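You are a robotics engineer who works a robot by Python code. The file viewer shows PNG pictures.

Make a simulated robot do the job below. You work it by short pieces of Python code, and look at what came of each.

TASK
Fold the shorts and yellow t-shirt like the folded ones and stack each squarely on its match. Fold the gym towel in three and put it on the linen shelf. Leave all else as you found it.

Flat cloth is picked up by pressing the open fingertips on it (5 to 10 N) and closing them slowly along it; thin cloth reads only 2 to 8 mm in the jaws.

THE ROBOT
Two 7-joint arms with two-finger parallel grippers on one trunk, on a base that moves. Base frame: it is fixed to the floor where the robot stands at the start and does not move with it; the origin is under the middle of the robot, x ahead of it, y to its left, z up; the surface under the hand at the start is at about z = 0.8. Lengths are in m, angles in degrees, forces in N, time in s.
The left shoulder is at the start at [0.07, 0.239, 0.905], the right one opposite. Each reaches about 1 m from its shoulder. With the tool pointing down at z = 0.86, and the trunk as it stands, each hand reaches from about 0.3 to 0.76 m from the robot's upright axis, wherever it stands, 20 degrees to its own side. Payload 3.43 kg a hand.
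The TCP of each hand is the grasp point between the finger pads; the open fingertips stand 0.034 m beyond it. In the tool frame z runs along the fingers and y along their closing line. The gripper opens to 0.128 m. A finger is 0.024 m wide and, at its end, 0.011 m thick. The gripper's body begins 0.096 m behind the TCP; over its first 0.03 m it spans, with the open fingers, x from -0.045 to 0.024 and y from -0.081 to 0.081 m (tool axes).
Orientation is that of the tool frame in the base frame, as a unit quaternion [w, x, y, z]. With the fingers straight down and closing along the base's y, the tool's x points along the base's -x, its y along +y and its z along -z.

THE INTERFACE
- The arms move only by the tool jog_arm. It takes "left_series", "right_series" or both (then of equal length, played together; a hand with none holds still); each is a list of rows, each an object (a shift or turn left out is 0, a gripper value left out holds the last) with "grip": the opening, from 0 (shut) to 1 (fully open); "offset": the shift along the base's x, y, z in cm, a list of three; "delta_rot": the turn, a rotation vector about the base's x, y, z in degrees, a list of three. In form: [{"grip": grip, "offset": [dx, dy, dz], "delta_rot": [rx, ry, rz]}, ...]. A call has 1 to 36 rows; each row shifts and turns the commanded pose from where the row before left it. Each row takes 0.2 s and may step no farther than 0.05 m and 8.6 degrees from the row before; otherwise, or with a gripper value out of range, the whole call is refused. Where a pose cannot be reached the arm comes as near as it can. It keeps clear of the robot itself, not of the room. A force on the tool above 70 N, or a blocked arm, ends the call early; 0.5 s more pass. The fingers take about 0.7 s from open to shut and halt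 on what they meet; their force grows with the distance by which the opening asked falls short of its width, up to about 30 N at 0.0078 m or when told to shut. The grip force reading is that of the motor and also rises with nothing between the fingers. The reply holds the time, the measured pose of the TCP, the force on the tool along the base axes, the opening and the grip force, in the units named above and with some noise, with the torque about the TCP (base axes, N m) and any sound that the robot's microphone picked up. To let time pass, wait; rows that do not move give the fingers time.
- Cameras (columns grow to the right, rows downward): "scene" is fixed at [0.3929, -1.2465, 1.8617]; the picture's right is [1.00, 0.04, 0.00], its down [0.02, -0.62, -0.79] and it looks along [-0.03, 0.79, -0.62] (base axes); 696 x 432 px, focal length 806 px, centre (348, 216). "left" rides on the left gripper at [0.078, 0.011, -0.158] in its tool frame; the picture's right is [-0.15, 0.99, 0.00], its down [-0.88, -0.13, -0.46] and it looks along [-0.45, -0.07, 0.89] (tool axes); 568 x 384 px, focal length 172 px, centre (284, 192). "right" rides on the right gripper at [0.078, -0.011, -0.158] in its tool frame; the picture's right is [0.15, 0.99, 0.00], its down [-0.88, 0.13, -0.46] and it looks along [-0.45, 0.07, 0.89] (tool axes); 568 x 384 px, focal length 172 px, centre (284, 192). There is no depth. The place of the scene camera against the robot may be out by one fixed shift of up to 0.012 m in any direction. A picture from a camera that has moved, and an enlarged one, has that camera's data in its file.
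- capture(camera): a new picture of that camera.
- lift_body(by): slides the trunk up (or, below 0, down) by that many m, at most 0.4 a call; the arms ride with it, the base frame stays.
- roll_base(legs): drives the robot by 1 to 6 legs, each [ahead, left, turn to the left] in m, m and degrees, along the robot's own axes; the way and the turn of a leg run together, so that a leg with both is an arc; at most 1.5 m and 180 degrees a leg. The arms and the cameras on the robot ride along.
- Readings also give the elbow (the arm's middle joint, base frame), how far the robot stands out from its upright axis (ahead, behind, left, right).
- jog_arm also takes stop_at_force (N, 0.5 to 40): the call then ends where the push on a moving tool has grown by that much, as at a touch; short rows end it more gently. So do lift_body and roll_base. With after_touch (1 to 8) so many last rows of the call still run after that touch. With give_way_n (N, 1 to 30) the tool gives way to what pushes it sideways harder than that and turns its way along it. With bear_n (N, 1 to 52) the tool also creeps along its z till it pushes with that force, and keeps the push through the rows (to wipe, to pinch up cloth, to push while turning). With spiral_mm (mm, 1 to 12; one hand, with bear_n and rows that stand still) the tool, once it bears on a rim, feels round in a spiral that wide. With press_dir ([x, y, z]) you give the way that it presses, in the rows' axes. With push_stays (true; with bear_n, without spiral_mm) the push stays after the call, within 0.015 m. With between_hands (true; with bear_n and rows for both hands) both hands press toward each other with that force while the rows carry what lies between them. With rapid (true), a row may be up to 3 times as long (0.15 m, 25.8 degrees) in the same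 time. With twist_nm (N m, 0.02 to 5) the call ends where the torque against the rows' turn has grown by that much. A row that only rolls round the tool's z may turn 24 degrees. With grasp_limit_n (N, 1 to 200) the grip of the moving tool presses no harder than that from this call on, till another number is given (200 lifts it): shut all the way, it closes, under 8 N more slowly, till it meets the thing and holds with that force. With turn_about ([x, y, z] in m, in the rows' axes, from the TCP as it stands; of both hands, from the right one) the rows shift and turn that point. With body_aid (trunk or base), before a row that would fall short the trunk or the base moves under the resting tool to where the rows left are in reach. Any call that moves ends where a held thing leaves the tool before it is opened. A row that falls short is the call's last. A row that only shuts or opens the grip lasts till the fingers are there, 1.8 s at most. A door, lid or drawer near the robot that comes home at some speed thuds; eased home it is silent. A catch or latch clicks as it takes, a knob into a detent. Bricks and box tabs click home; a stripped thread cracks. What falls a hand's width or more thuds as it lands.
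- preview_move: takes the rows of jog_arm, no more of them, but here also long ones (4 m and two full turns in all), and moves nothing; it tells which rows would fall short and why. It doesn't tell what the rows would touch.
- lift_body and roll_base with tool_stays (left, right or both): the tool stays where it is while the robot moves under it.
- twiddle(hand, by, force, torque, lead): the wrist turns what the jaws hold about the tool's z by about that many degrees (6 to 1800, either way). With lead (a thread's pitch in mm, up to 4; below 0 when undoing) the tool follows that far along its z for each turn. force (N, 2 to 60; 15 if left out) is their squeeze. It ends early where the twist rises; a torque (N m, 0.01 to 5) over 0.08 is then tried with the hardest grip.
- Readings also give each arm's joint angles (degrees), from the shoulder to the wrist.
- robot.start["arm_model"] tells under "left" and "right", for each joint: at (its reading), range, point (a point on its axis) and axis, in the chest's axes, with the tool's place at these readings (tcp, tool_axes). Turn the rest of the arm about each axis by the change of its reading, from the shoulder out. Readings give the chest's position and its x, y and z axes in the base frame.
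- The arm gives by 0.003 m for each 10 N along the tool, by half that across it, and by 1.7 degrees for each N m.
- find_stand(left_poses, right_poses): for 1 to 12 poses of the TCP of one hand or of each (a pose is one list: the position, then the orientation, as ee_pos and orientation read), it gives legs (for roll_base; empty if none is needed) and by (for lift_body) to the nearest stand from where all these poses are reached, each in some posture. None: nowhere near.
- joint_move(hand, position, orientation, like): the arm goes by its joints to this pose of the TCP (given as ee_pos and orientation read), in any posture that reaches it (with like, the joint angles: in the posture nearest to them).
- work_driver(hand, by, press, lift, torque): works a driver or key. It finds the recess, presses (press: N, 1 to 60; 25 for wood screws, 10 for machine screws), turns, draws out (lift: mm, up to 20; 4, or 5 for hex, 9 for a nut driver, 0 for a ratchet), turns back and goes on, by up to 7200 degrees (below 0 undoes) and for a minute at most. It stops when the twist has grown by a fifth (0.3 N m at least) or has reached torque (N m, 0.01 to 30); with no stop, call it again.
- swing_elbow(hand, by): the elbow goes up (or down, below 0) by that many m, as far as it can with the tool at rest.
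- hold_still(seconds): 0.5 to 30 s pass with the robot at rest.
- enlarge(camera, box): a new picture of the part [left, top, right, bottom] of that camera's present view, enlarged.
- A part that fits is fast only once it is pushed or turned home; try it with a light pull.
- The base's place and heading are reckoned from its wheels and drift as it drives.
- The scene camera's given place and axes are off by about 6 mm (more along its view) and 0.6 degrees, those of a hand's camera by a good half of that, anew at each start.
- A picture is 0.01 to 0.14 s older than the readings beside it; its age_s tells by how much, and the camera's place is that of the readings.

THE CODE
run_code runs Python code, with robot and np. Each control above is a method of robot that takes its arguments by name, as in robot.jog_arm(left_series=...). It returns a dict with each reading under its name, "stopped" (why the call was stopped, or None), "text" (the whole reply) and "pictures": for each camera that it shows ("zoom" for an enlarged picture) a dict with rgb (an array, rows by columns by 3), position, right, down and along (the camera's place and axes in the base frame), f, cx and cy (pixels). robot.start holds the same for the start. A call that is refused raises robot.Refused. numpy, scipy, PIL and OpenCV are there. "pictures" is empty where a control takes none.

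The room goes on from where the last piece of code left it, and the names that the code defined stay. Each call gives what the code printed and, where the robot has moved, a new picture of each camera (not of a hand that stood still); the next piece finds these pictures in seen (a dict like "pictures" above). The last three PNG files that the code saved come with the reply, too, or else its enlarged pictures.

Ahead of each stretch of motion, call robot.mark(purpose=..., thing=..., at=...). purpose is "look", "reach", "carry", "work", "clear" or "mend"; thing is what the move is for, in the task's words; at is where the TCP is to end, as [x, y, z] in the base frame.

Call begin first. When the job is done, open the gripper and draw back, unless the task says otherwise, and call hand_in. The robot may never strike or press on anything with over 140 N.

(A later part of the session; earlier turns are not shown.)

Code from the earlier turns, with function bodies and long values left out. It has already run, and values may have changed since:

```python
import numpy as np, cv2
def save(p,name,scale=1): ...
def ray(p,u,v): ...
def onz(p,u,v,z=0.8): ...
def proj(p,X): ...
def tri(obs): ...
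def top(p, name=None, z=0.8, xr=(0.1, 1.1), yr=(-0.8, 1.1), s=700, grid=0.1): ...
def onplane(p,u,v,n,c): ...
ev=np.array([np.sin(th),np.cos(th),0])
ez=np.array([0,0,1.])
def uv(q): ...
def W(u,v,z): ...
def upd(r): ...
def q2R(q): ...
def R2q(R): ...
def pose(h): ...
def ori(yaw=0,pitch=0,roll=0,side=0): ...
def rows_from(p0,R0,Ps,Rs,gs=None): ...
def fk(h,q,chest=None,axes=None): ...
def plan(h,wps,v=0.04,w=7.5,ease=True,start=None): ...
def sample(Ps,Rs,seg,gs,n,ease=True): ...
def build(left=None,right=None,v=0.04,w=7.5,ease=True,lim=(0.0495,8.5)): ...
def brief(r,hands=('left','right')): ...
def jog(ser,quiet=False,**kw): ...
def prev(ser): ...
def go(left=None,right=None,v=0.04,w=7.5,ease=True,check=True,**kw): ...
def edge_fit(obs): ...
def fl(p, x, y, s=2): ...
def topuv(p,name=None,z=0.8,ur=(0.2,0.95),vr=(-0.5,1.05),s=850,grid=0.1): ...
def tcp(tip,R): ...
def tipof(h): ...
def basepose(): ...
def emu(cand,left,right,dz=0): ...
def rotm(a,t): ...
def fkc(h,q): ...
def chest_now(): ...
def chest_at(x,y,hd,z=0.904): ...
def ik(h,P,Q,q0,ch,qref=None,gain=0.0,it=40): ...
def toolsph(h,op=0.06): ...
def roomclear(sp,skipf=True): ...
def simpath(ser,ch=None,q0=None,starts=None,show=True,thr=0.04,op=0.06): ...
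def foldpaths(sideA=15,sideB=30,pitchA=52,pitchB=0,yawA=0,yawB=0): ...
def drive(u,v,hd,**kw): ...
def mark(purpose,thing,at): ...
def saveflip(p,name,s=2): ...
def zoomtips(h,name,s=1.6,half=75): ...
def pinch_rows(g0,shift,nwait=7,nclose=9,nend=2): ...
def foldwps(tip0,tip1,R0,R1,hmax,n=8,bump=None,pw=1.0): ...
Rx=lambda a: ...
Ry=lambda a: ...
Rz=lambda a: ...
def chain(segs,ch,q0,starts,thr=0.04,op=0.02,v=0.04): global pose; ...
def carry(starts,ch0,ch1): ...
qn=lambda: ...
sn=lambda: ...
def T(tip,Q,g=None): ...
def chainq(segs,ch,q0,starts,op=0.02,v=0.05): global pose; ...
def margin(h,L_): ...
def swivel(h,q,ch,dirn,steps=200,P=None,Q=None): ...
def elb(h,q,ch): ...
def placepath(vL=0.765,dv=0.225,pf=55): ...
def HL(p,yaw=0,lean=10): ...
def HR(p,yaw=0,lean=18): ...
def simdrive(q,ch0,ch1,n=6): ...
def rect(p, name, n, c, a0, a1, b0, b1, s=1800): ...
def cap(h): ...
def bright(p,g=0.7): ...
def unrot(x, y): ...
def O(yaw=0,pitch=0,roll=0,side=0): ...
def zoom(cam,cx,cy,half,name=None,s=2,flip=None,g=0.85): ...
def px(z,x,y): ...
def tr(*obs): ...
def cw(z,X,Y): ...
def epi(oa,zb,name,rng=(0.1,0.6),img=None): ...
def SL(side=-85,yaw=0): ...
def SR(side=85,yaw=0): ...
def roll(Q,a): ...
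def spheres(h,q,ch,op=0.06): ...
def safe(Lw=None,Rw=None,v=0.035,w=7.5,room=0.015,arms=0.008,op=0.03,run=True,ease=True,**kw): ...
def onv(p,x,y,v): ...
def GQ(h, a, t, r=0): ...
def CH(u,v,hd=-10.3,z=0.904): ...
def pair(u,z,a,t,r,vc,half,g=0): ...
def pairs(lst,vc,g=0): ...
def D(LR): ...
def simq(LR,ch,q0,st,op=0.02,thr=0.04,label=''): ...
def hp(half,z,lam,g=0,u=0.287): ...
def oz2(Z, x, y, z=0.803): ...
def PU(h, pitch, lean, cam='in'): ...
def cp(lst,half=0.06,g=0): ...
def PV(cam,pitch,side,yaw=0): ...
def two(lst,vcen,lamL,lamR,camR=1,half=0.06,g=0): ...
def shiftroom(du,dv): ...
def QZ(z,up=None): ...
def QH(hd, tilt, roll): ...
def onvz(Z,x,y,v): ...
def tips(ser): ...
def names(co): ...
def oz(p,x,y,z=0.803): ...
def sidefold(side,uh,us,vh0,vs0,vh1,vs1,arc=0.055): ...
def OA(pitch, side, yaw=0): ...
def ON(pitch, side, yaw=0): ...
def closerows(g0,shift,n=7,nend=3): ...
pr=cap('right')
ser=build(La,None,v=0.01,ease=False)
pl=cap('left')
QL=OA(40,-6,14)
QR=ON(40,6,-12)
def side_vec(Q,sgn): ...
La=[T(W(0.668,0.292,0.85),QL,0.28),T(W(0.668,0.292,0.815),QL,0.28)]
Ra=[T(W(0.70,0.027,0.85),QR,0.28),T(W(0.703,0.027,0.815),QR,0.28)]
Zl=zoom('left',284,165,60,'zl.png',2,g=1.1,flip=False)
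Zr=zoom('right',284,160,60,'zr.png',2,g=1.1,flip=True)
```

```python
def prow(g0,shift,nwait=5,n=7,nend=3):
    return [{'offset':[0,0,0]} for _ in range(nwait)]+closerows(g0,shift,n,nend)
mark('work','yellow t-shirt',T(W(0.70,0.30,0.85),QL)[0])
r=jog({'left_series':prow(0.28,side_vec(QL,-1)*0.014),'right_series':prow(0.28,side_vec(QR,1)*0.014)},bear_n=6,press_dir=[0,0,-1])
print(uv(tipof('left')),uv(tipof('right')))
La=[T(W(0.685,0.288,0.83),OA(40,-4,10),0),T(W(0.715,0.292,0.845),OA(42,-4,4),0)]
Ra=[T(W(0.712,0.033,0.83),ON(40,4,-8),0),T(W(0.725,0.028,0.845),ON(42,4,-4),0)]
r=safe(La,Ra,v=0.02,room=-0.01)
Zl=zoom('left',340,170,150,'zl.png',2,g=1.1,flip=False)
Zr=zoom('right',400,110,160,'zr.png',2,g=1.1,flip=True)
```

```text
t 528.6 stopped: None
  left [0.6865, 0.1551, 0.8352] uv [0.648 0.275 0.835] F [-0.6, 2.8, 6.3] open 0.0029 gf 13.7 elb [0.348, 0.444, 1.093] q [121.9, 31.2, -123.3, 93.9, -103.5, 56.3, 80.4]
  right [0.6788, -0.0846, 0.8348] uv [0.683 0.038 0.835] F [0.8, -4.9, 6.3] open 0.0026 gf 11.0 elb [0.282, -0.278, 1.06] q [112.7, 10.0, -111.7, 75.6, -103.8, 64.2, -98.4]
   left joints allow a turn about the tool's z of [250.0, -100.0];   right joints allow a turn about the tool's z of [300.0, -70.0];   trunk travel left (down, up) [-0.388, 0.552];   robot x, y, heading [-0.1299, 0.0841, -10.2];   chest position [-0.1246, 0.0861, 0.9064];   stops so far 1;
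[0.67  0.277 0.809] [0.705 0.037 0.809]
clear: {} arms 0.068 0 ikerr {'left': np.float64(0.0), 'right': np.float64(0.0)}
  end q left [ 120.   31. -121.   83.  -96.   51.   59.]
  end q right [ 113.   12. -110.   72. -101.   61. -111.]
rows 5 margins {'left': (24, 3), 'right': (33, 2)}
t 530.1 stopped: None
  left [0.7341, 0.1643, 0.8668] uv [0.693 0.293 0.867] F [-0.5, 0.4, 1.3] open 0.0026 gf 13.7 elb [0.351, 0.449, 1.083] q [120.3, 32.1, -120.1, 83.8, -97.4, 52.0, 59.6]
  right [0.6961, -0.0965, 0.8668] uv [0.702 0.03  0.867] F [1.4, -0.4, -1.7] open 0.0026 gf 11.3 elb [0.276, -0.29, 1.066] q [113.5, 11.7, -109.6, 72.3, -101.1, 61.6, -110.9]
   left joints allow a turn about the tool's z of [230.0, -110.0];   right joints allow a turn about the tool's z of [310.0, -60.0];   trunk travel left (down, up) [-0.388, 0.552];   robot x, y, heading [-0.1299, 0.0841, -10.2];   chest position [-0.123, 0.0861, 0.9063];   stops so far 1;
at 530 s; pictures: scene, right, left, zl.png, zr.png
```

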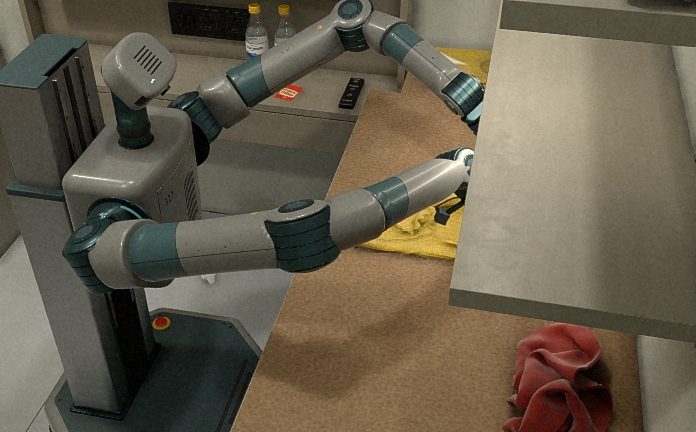

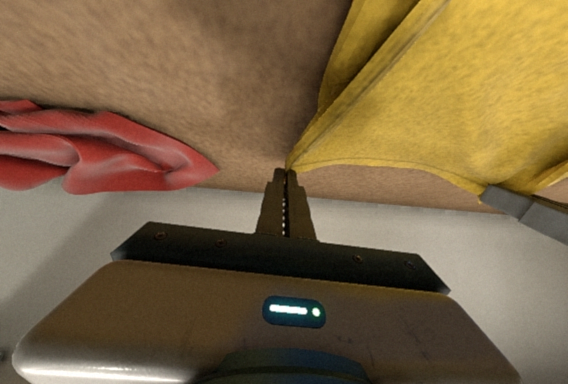

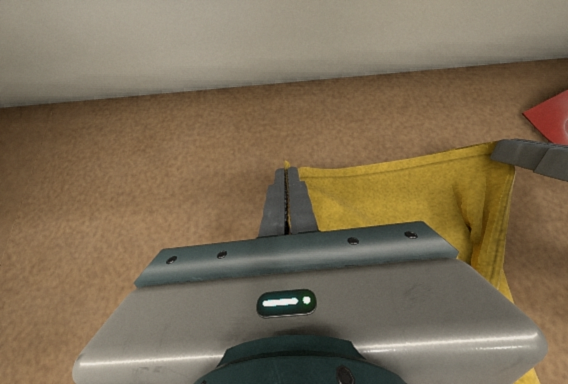

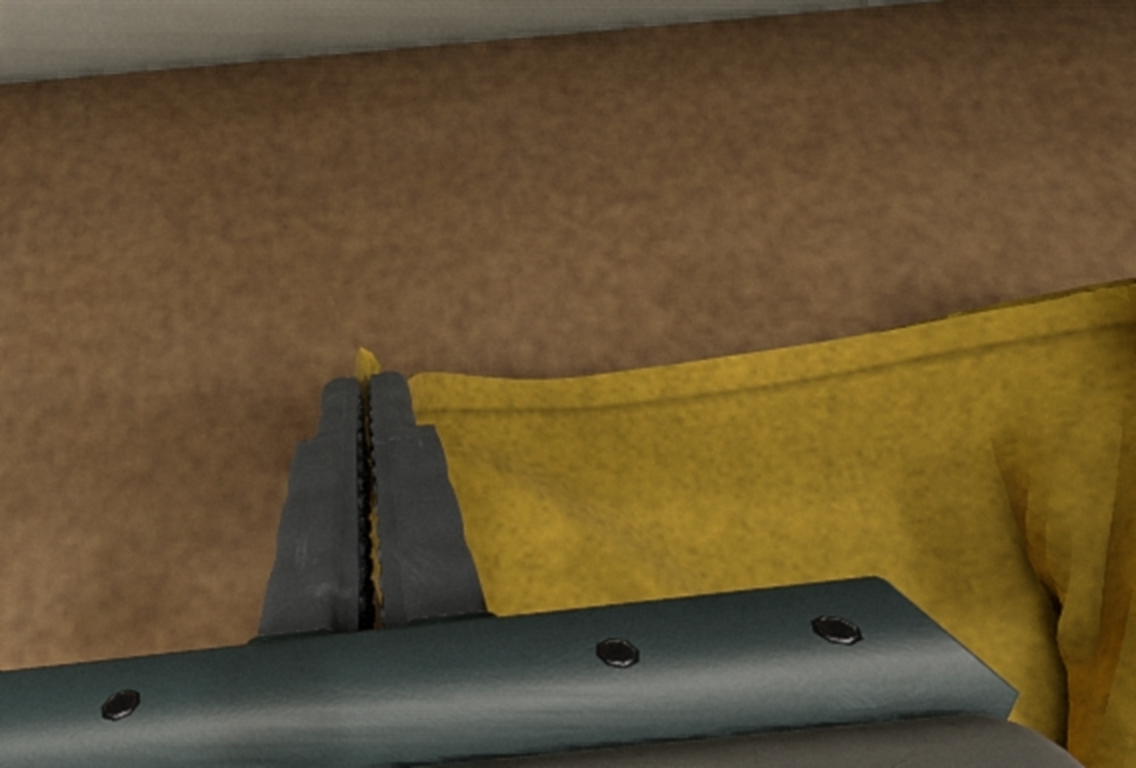

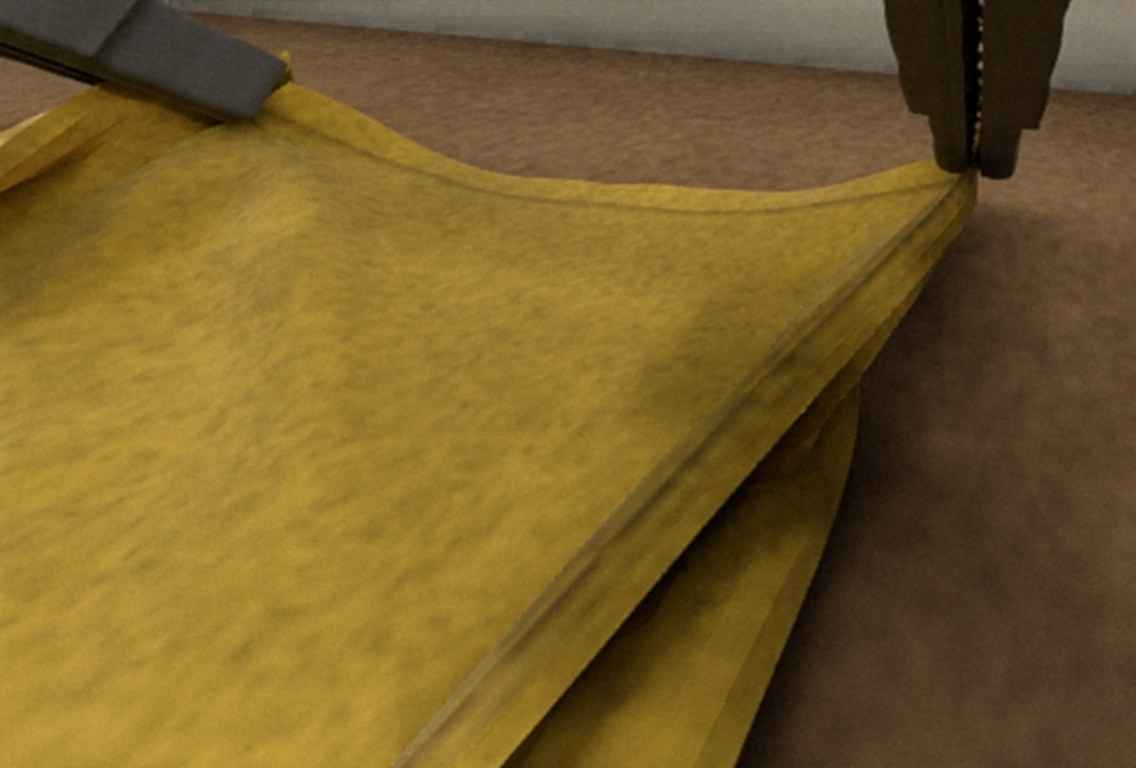

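```python
Ra=[T(W(0.729,0.055,0.858),ON(42,2),0),T(W(0.73,0.095,0.852),ON(42,2),0),T(W(0.73,0.118,0.825),ON(42,2),0)]
La=[T(W(0.72,0.295,0.845),OA(42,-10),0),T(W(0.722,0.296,0.845),OA(42,-15),0),T(W(0.724,0.297,0.845),OA(42,-18),0)]
mark('work','yellow t-shirt',Ra[-1][0])
r=safe(La,Ra,v=0.016,room=0.0)
pr=cap('right');topuv(pr,'tr.png',0.81,(0.3,0.85),(-0.1,0.45),1600,0.05)
pl=cap('left');topuv(pl,'tl.png',0.81,(0.3,0.85),(-0.1,0.45),1600,0.05)
Zs=zoom('scene',400,220,90,'zs.png',2,g=1.2)
```

```text
clear: {('right', 'shelf'): (0.035, 'row', 2, 'sph', 27)} arms 0.071 7 ikerr {'left': np.float64(0.0), 'right': np.float64(0.0)}
  end q left [ 113.   39. -111.   78.  -81.   44.   32.]
  end q right [ 110.    1. -109.   62. -101.   61. -113.]
rows 8 margins {'left': (28, 3), 'right': (24, 2)}
t 532.6 stopped: None
  left [0.7461, 0.1765, 0.8696] uv [0.703 0.307 0.87 ] F [-0.4, 0.3, 0.3] open 0.0026 gf 13.5 elb [0.349, 0.494, 1.04] q [114.1, 39.4, -111.7, 78.4, -80.4, 43.7, 32.5]
  right [0.7173, -0.0113, 0.8507] uv [0.708 0.117 0.851] F [1.8, -1.3, -1.2] open 0.0026 gf 11.2 elb [0.3, -0.215, 1.048] q [110.5, 1.4, -108.7, 62.6, -101.2, 61.3, -112.7]
   left joints allow a turn about the tool's z of [200.0, -160.0];   right joints allow a turn about the tool's z of [310.0, -60.0];   trunk travel left (down, up) [-0.388, 0.552];   robot x, y, heading [-0.1299, 0.0841, -10.2];   chest position [-0.1231, 0.0866, 0.9076];   stops so far 1;
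at 533 s; pictures: scene, right, left, tr.png, tl.png, zs.png
```

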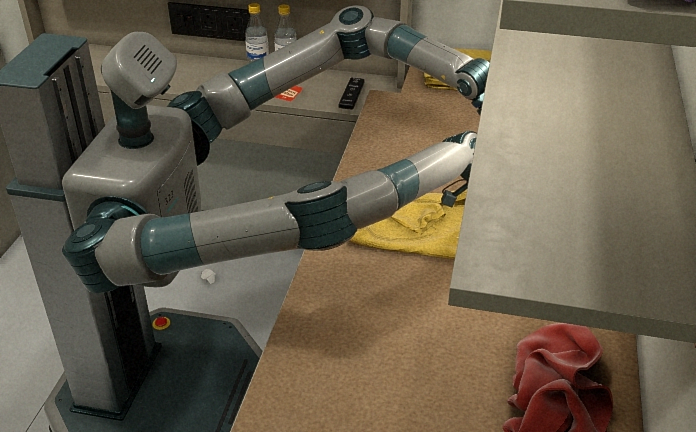

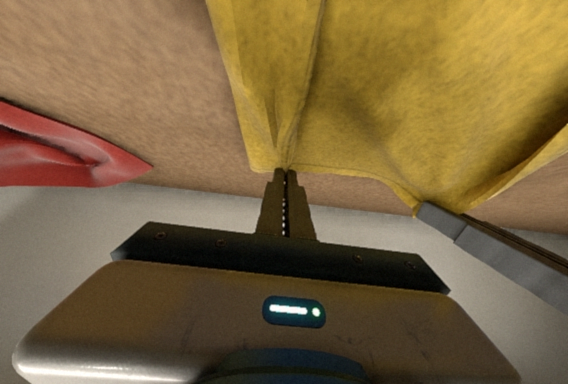

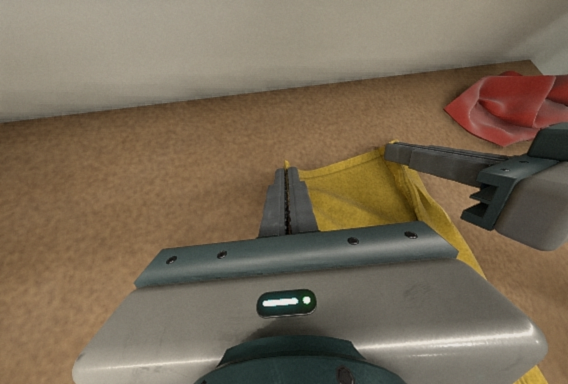

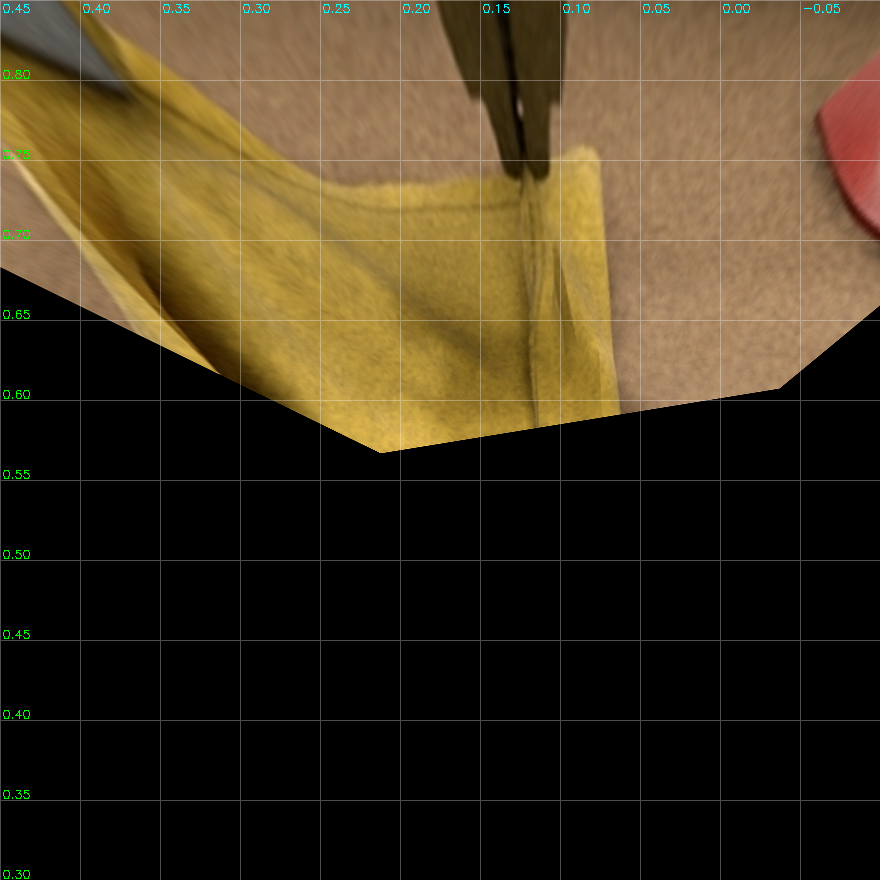

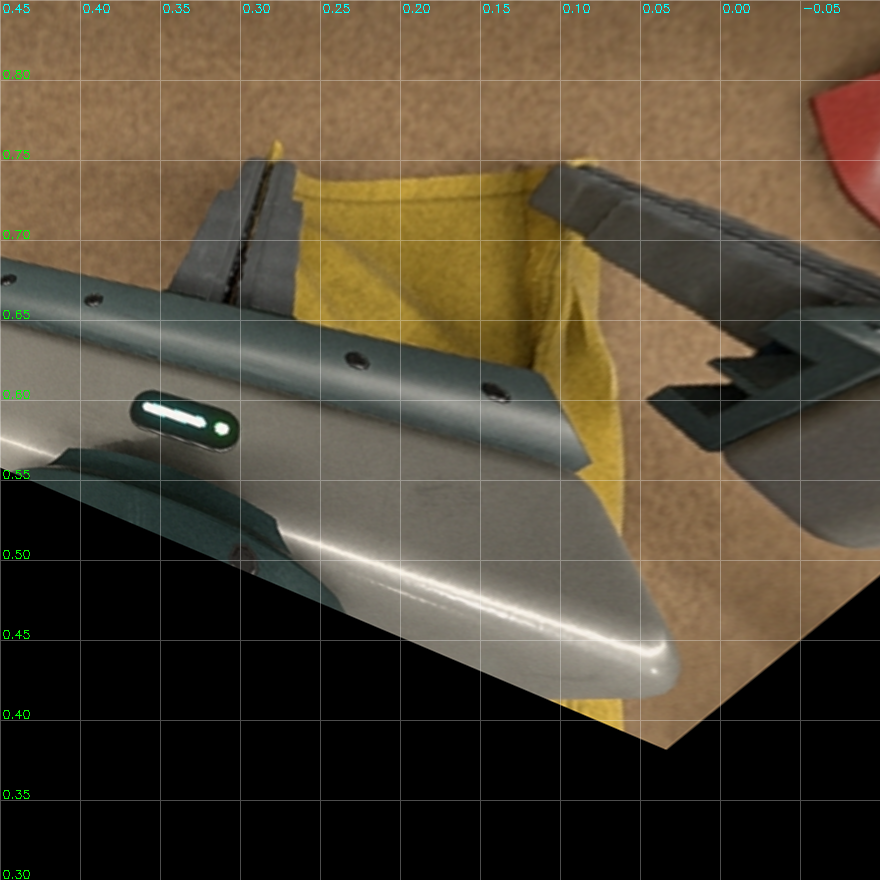

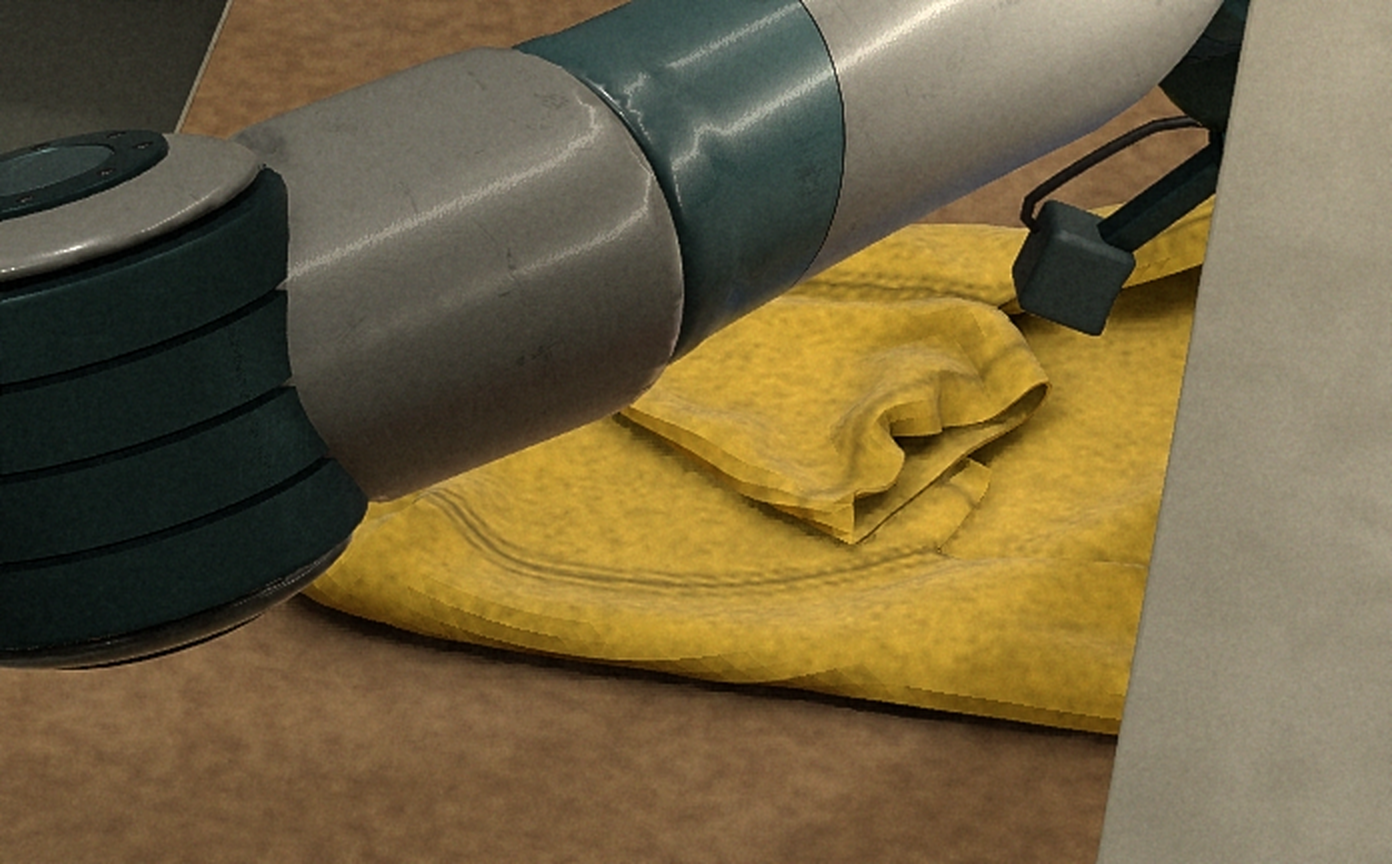

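```python
Ra=[T(W(0.731,0.119,0.8165),ON(42,0),0)]
ser=build(None,Ra,v=0.01,ease=False)
ser['right_series']+=[{'grip':0.14},{'offset':list(0.8*ev),'grip':0.14},{'offset':list(0.9*ev+0.1*ez),'grip':0.14},{'offset':list(0.5*ev+2*ez),'grip':0.14}]
r=jog(ser,quiet=True)
Ra=[T(W(0.71,0.10,0.87),ON(43,5),0.2),T(W(0.66,0.04,0.885),ON(42,10,-10),0.3),T(W(0.60,0.01,0.90),ON(38,12,-30),0.3),T(W(0.54,0.0,0.91),ON(33,12,-45),0.3)]
La=[T(W(0.726,0.295,0.848),OA(42,-14),0),T(W(0.729,0.27,0.862),OA(42,-8),0),T(W(0.731,0.23,0.856),OA(42,-3),0),T(W(0.732,0.205,0.826),OA(42,-2),0)]
mark('work','yellow t-shirt',La[-1][0])
r=safe(La,Ra,v=0.028,room=0.0)
pr=cap('right');topuv(pr,'tr.png',0.812,(0.25,0.8),(-0.1,0.45),1600,0.05)
pl=cap('left');topuv(pl,'tl.png',0.81,(0.3,0.85),(-0.1,0.45),1600,0.05)
Zs=zoom('scene',400,220,90,'zs.png',2,g=1.2)
```

```text
clear: {('left', 'shelf'): (0.033, 'row', 5, 'sph', 27), ('right', 'shelf'): (0.039, 'row', 1, 'sph', 27)} arms 0.051 0 ikerr {'left': np.float64(0.0), 'right': np.float64(0.0)}
  end q left [ 118.   21. -121.   78.  -96.   50.   62.]
  end q right [ 127.   14. -107.   95.  -89.   87.  -63.]
rows 11 margins {'left': (26, 3), 'right': (22, 2)}
t 537.3 stopped: None
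  left [0.734, 0.0762, 0.8517] uv [0.709 0.206 0.852] F [0.0, 0.4, 1.2] open 0.0026 gf 13.5 elb [0.371, 0.378, 1.082] q [117.7, 22.5, -119.9, 78.9, -97.2, 51.4, 62.2]
  right [0.5147, -0.0864, 0.9379] uv [0.522 0.007 0.938] F [2.8, -0.5, -0.6] open 0.0384 gf 0.1 elb [0.216, -0.295, 1.163] q [128.5, 14.0, -107.4, 95.1, -88.4, 86.5, -62.4]
   left joints allow a turn about the tool's z of [230.0, -110.0];   right joints allow a turn about the tool's z of [230.0, -100.0];   trunk travel left (down, up) [-0.388, 0.552];   robot x, y, heading [-0.1299, 0.0841, -10.2];   chest position [-0.1234, 0.0858, 0.907];   stops so far 1;
at 537 s; pictures: scene, right, left, tr.png, tl.png, zs.png
```

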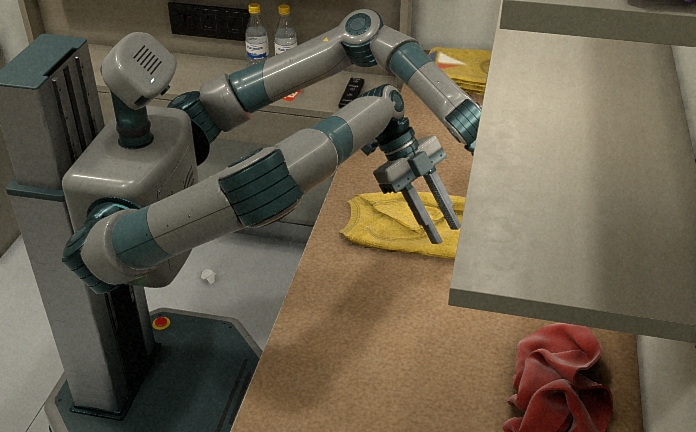

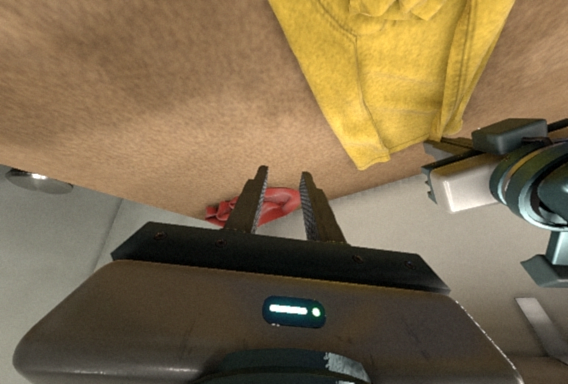

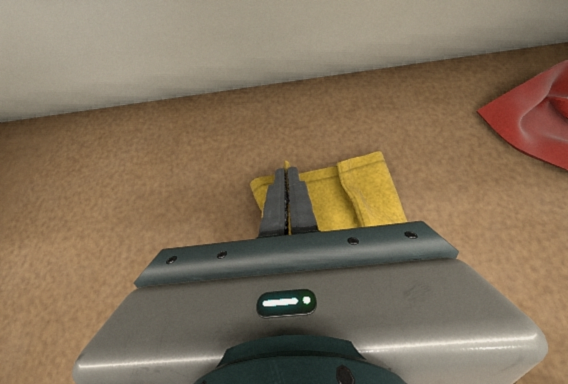

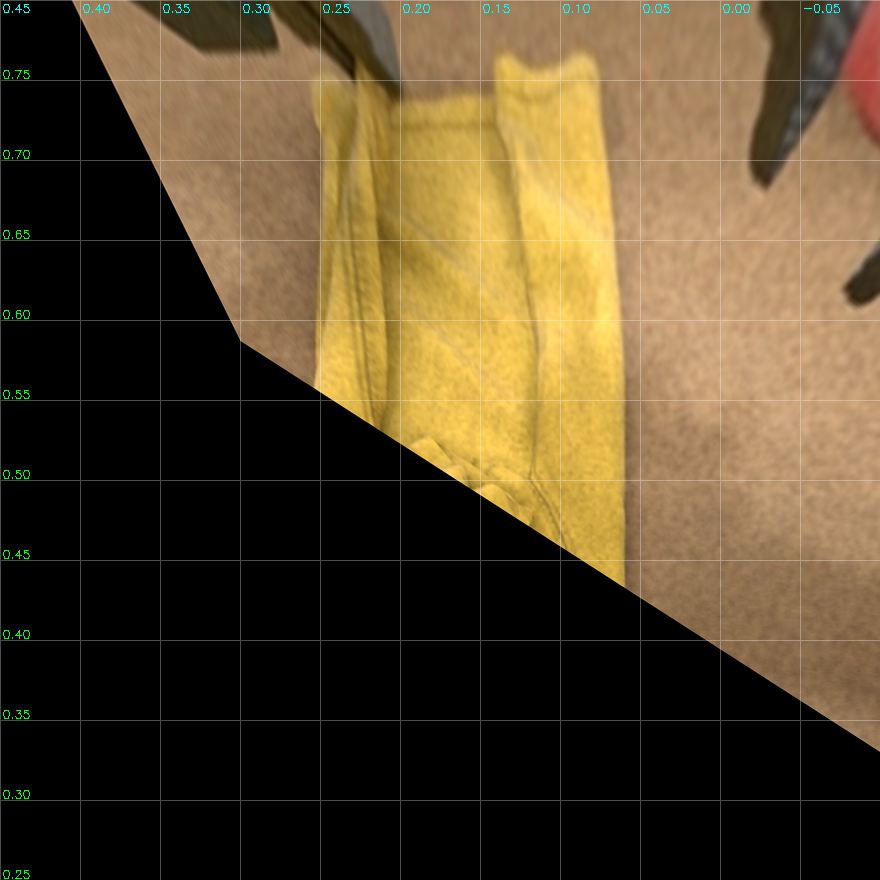

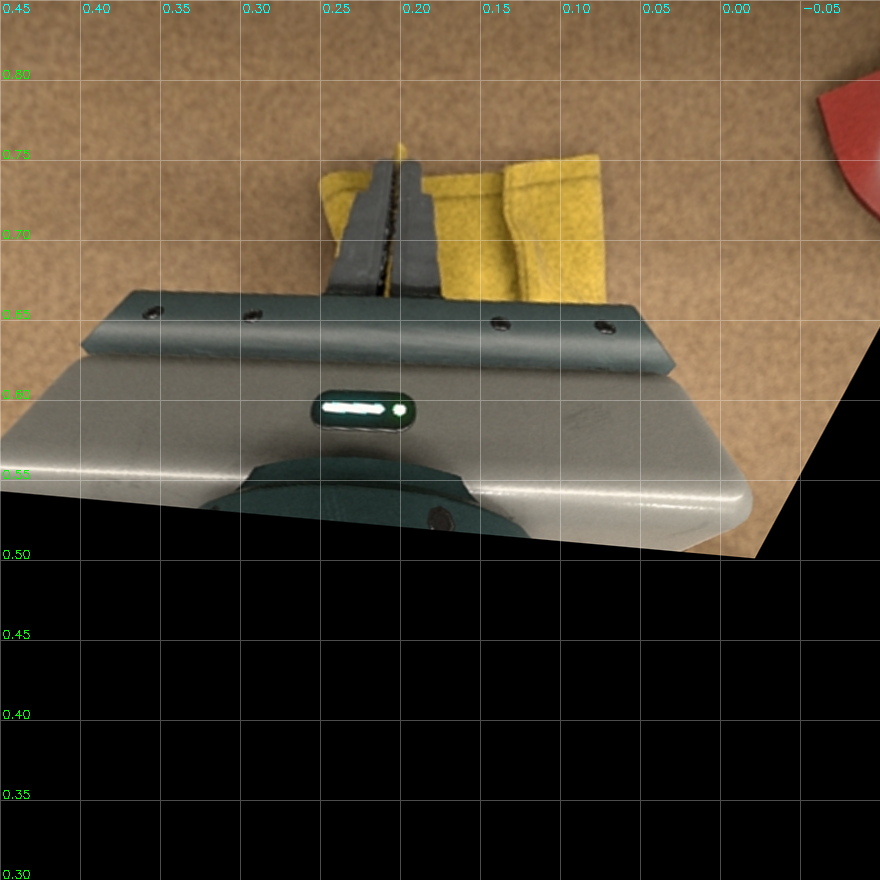

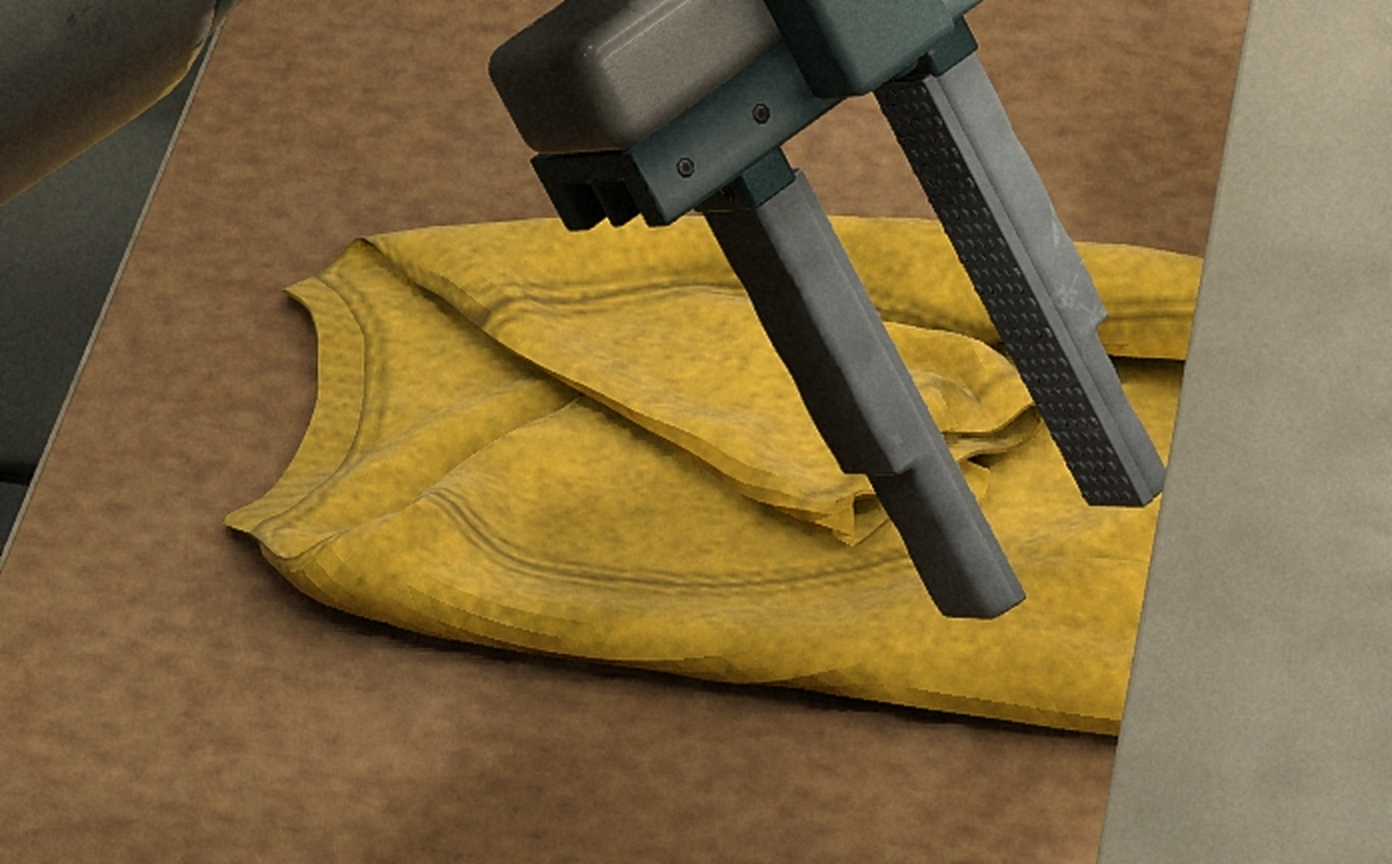

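```python
La=[T(W(0.733,0.203,0.8175),OA(42,0),0)]
ser=build(La,None,v=0.01,ease=False)
ser['left_series']+=[{'grip':0.14},{'offset':list(-0.8*ev),'grip':0.14},{'offset':list(-1.0*ev+0.1*ez),'grip':0.14},{'offset':list(-0.5*ev+2*ez),'grip':0.14}]
r=jog(ser,quiet=True)
vm=0.144
La=[T(W(0.70,0.21,0.875),OA(43,-5),0.2),T(W(0.55,0.24,0.91),OA(32,-15,-40),0.35),T(W(0.34,vm+0.068,0.88),PU('left',8,20),0.35)]
Ra=[T(W(0.50,0.01,0.91),ON(30,14,-52),0.35),T(W(0.42,0.04,0.905),PU('right',18,20),0.35),T(W(0.34,vm-0.068,0.88),PU('right',8,20),0.35)]
mark('reach','yellow t-shirt',La[-1][0])
r=safe(La,Ra,v=0.04,room=0.0)
pr=cap('right');topuv(pr,'tr.png',0.812,(0.25,0.8),(-0.1,0.45),1600,0.05)
pl=cap('left');topuv(pl,'tl.png',0.812,(0.25,0.8),(-0.1,0.45),1600,0.05)
Zs=zoom('scene',400,220,90,'zs.png',2,g=1.2)
```

```text
clear: {('left', 'shelf'): (0.005, 'row', 7, 'sph', 28)} arms 0.042 0 ikerr {'left': np.float64(0.0), 'right': np.float64(0.0)}
  end q left [126.  50. -96. 122. -60.  75. -20.]
  end q right [124.  29. -95. 117. -64.  67.  -4.]
rows 17 margins {'left': (22, 4), 'right': (27, 6)}
t 543.1 stopped: None
  left [0.3704, 0.1605, 0.912] uv [0.336 0.224 0.912] F [-0.2, 0.9, -0.7] open 0.0458 gf 0.0 elb [0.278, 0.572, 1.079] q [126.2, 50.8, -96.2, 122.3, -60.5, 74.8, -19.3]
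  right [0.3412, 0.0031, 0.9116] uv [0.335 0.064 0.912] F [-0.1, -0.4, -1.0] open 0.0445 gf 0.1 elb [0.184, -0.391, 1.131] q [125.0, 28.2, -94.7, 116.9, -64.3, 66.8, -3.3]
   left joints allow a turn about the tool's z of [160.0, -220.0];   right joints allow a turn about the tool's z of [230.0, -180.0];   trunk travel left (down, up) [-0.388, 0.552];   robot x, y, heading [-0.1299, 0.0841, -10.2];   chest position [-0.1244, 0.0861, 0.9074];   stops so far 1;
at 543 s; pictures: scene, right, left, tr.png, tl.png, zs.png
```

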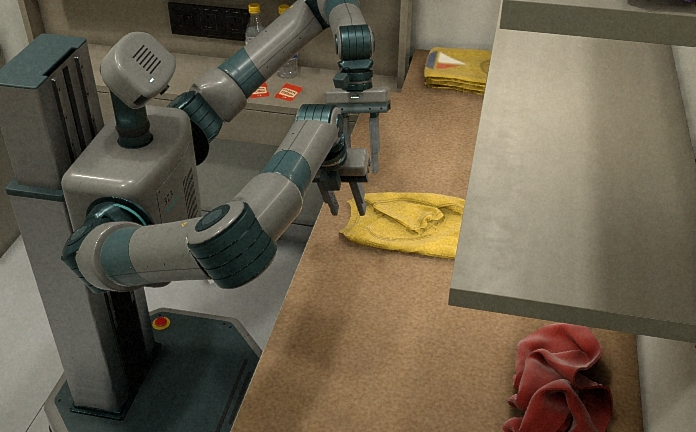

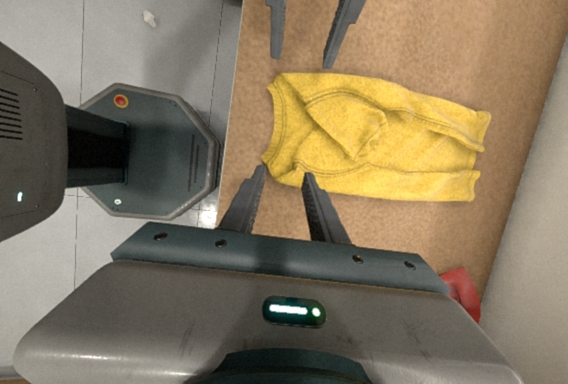

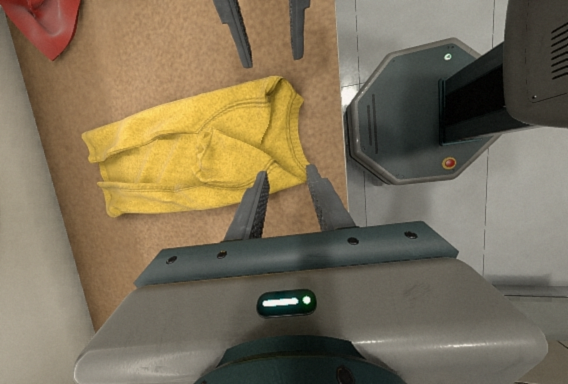

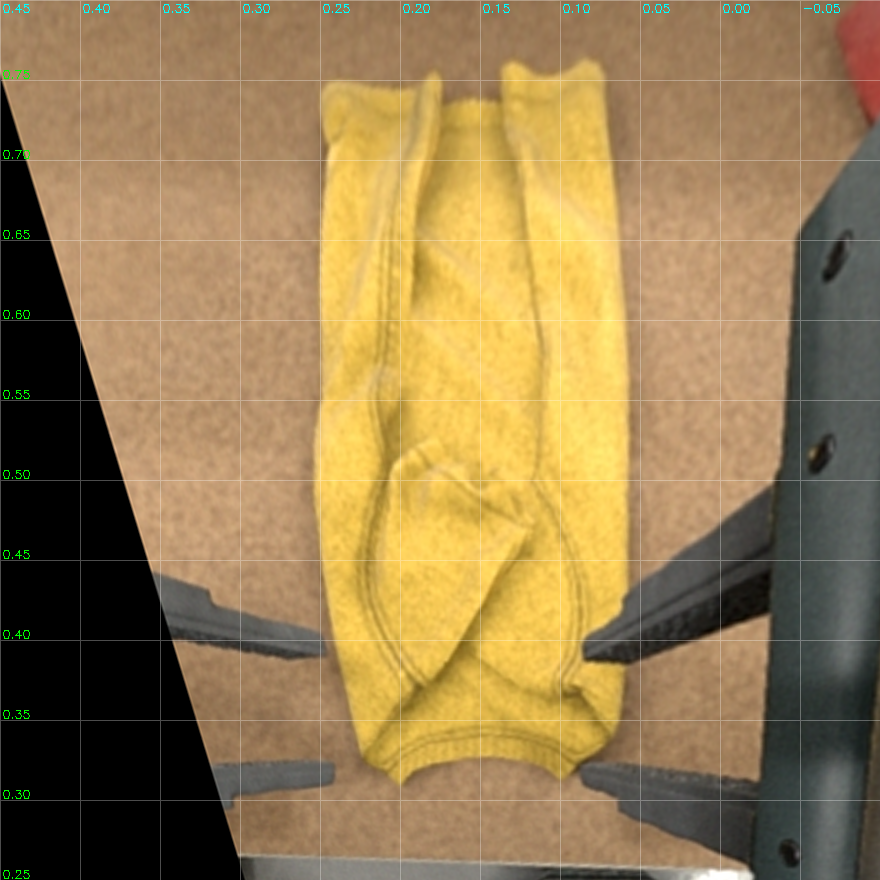

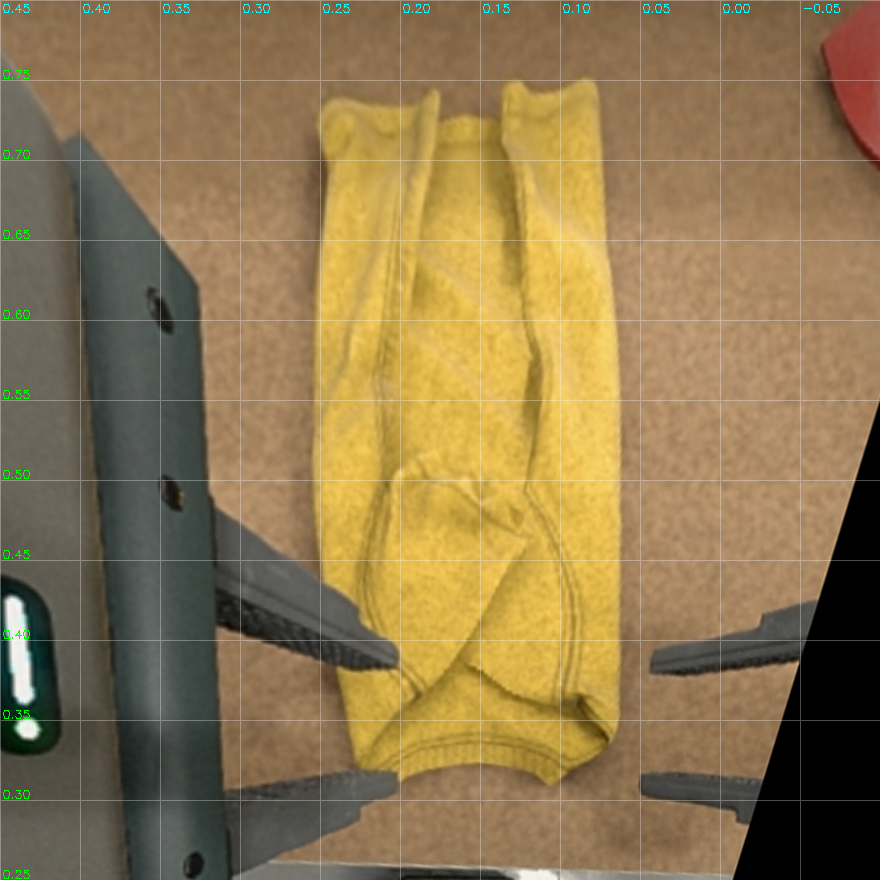

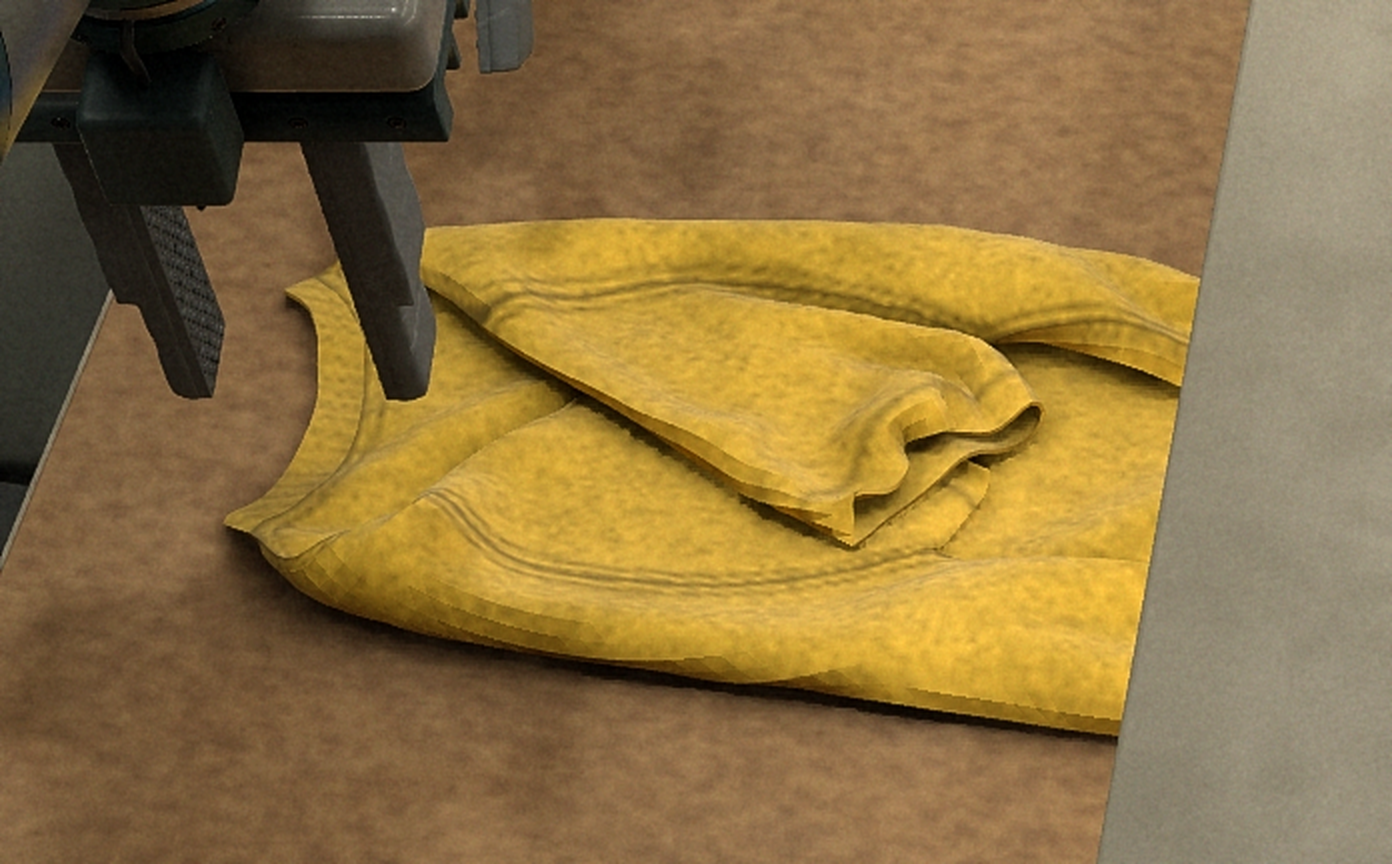

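```python
Zl=zoom('left',215,160,45,'zl.png',2,g=1.2,flip=False)
Zr=zoom('right',375,128,45,'zr.png',2,g=1.2,flip=False)
```

```text
at 543 s; pictures: zl.png, zr.png
```

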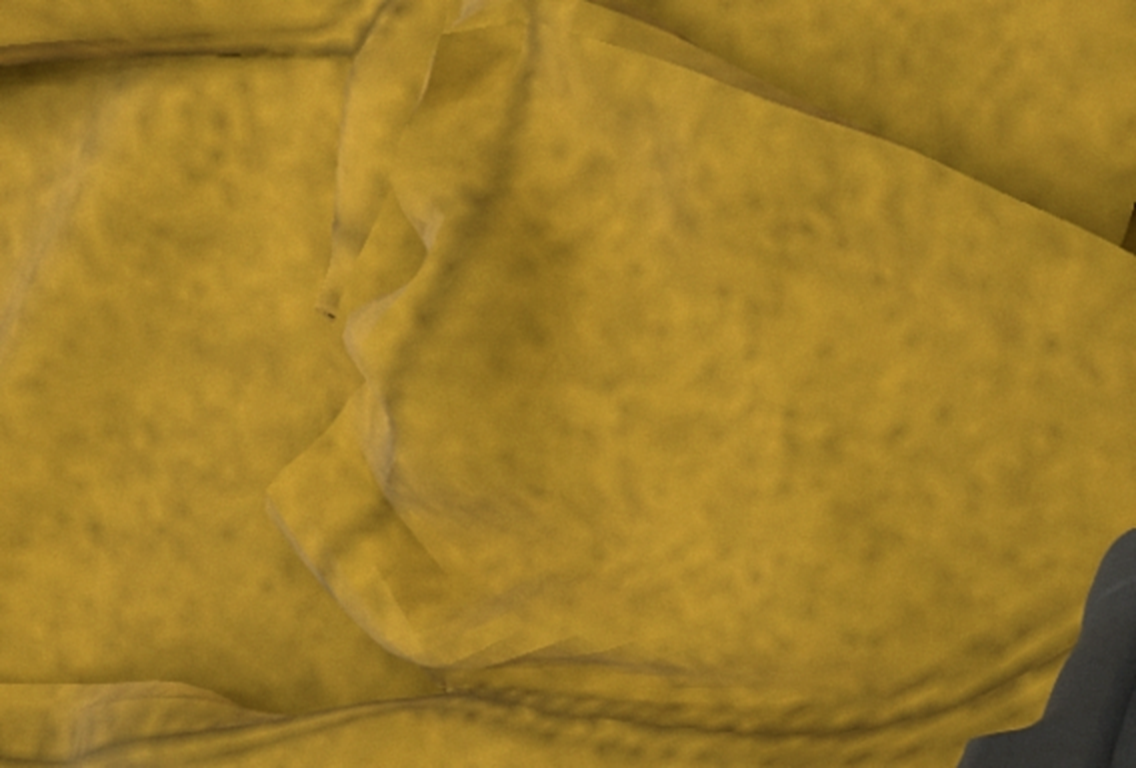

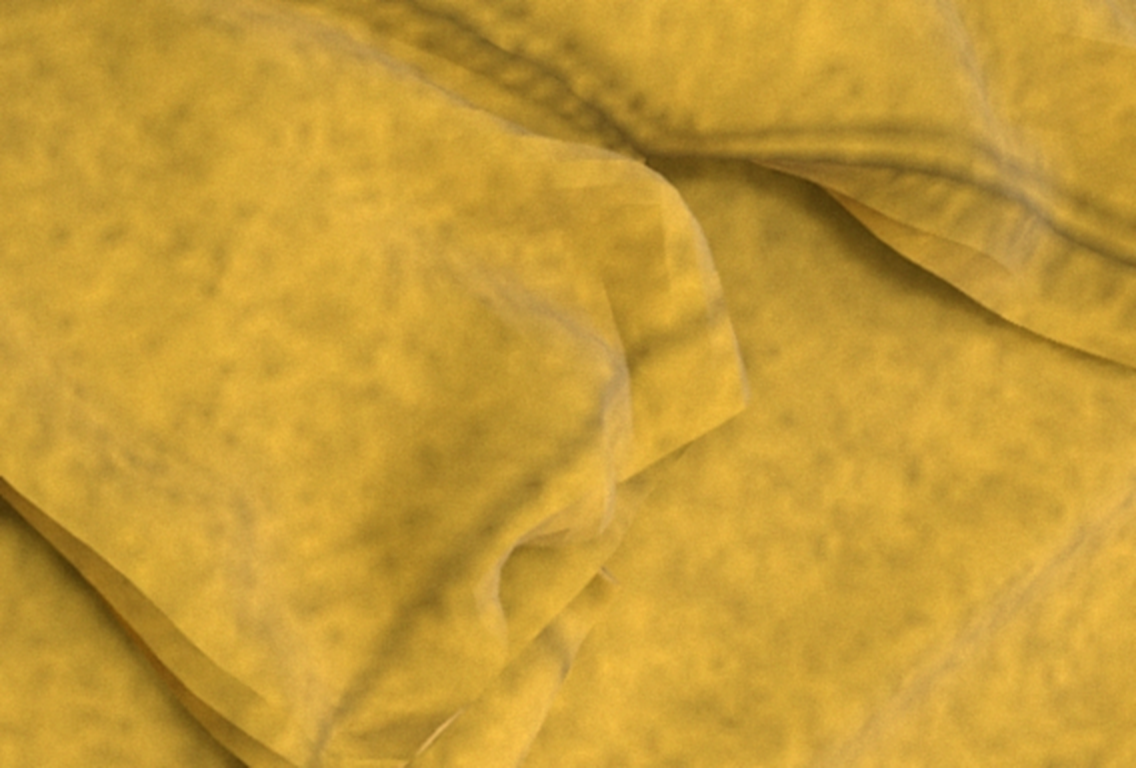

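```python
print(tr((Zl,268,493),(Zr,745,408),(Zs,1041,410)),tr((Zl,445,690),(Zr,645,160),(Zs,995,345)),tr((Zl,320,575),(Zr,716,305)))
Qp=PU('left',4,12)
La=[T(W(0.45,0.195,0.885),Qp,0.32),T(W(0.494,0.187,0.855),Qp,0.32),T(W(0.496,0.187,0.818),Qp,0.32)]
safe(La,None,v=0.03,room=0.008,run=False);
```

```text
(array([0.517, 0.178, 0.82 ]), array([0.004, 0.004, 0.002])) (array([0.5  , 0.208, 0.815]), array([0.004, 0.004, 0.003])) (array([0.518, 0.191, 0.81 ]), array([0.002, 0.002]))
clear: {} arms 0.056 0 ikerr {'left': np.float64(0.0)}
  end q left [ 115.   33. -102.   93.  -66.   79.  -33.]
rows 8 margins {'left': (26, 4)}
at 543 s; pictures: scene
```

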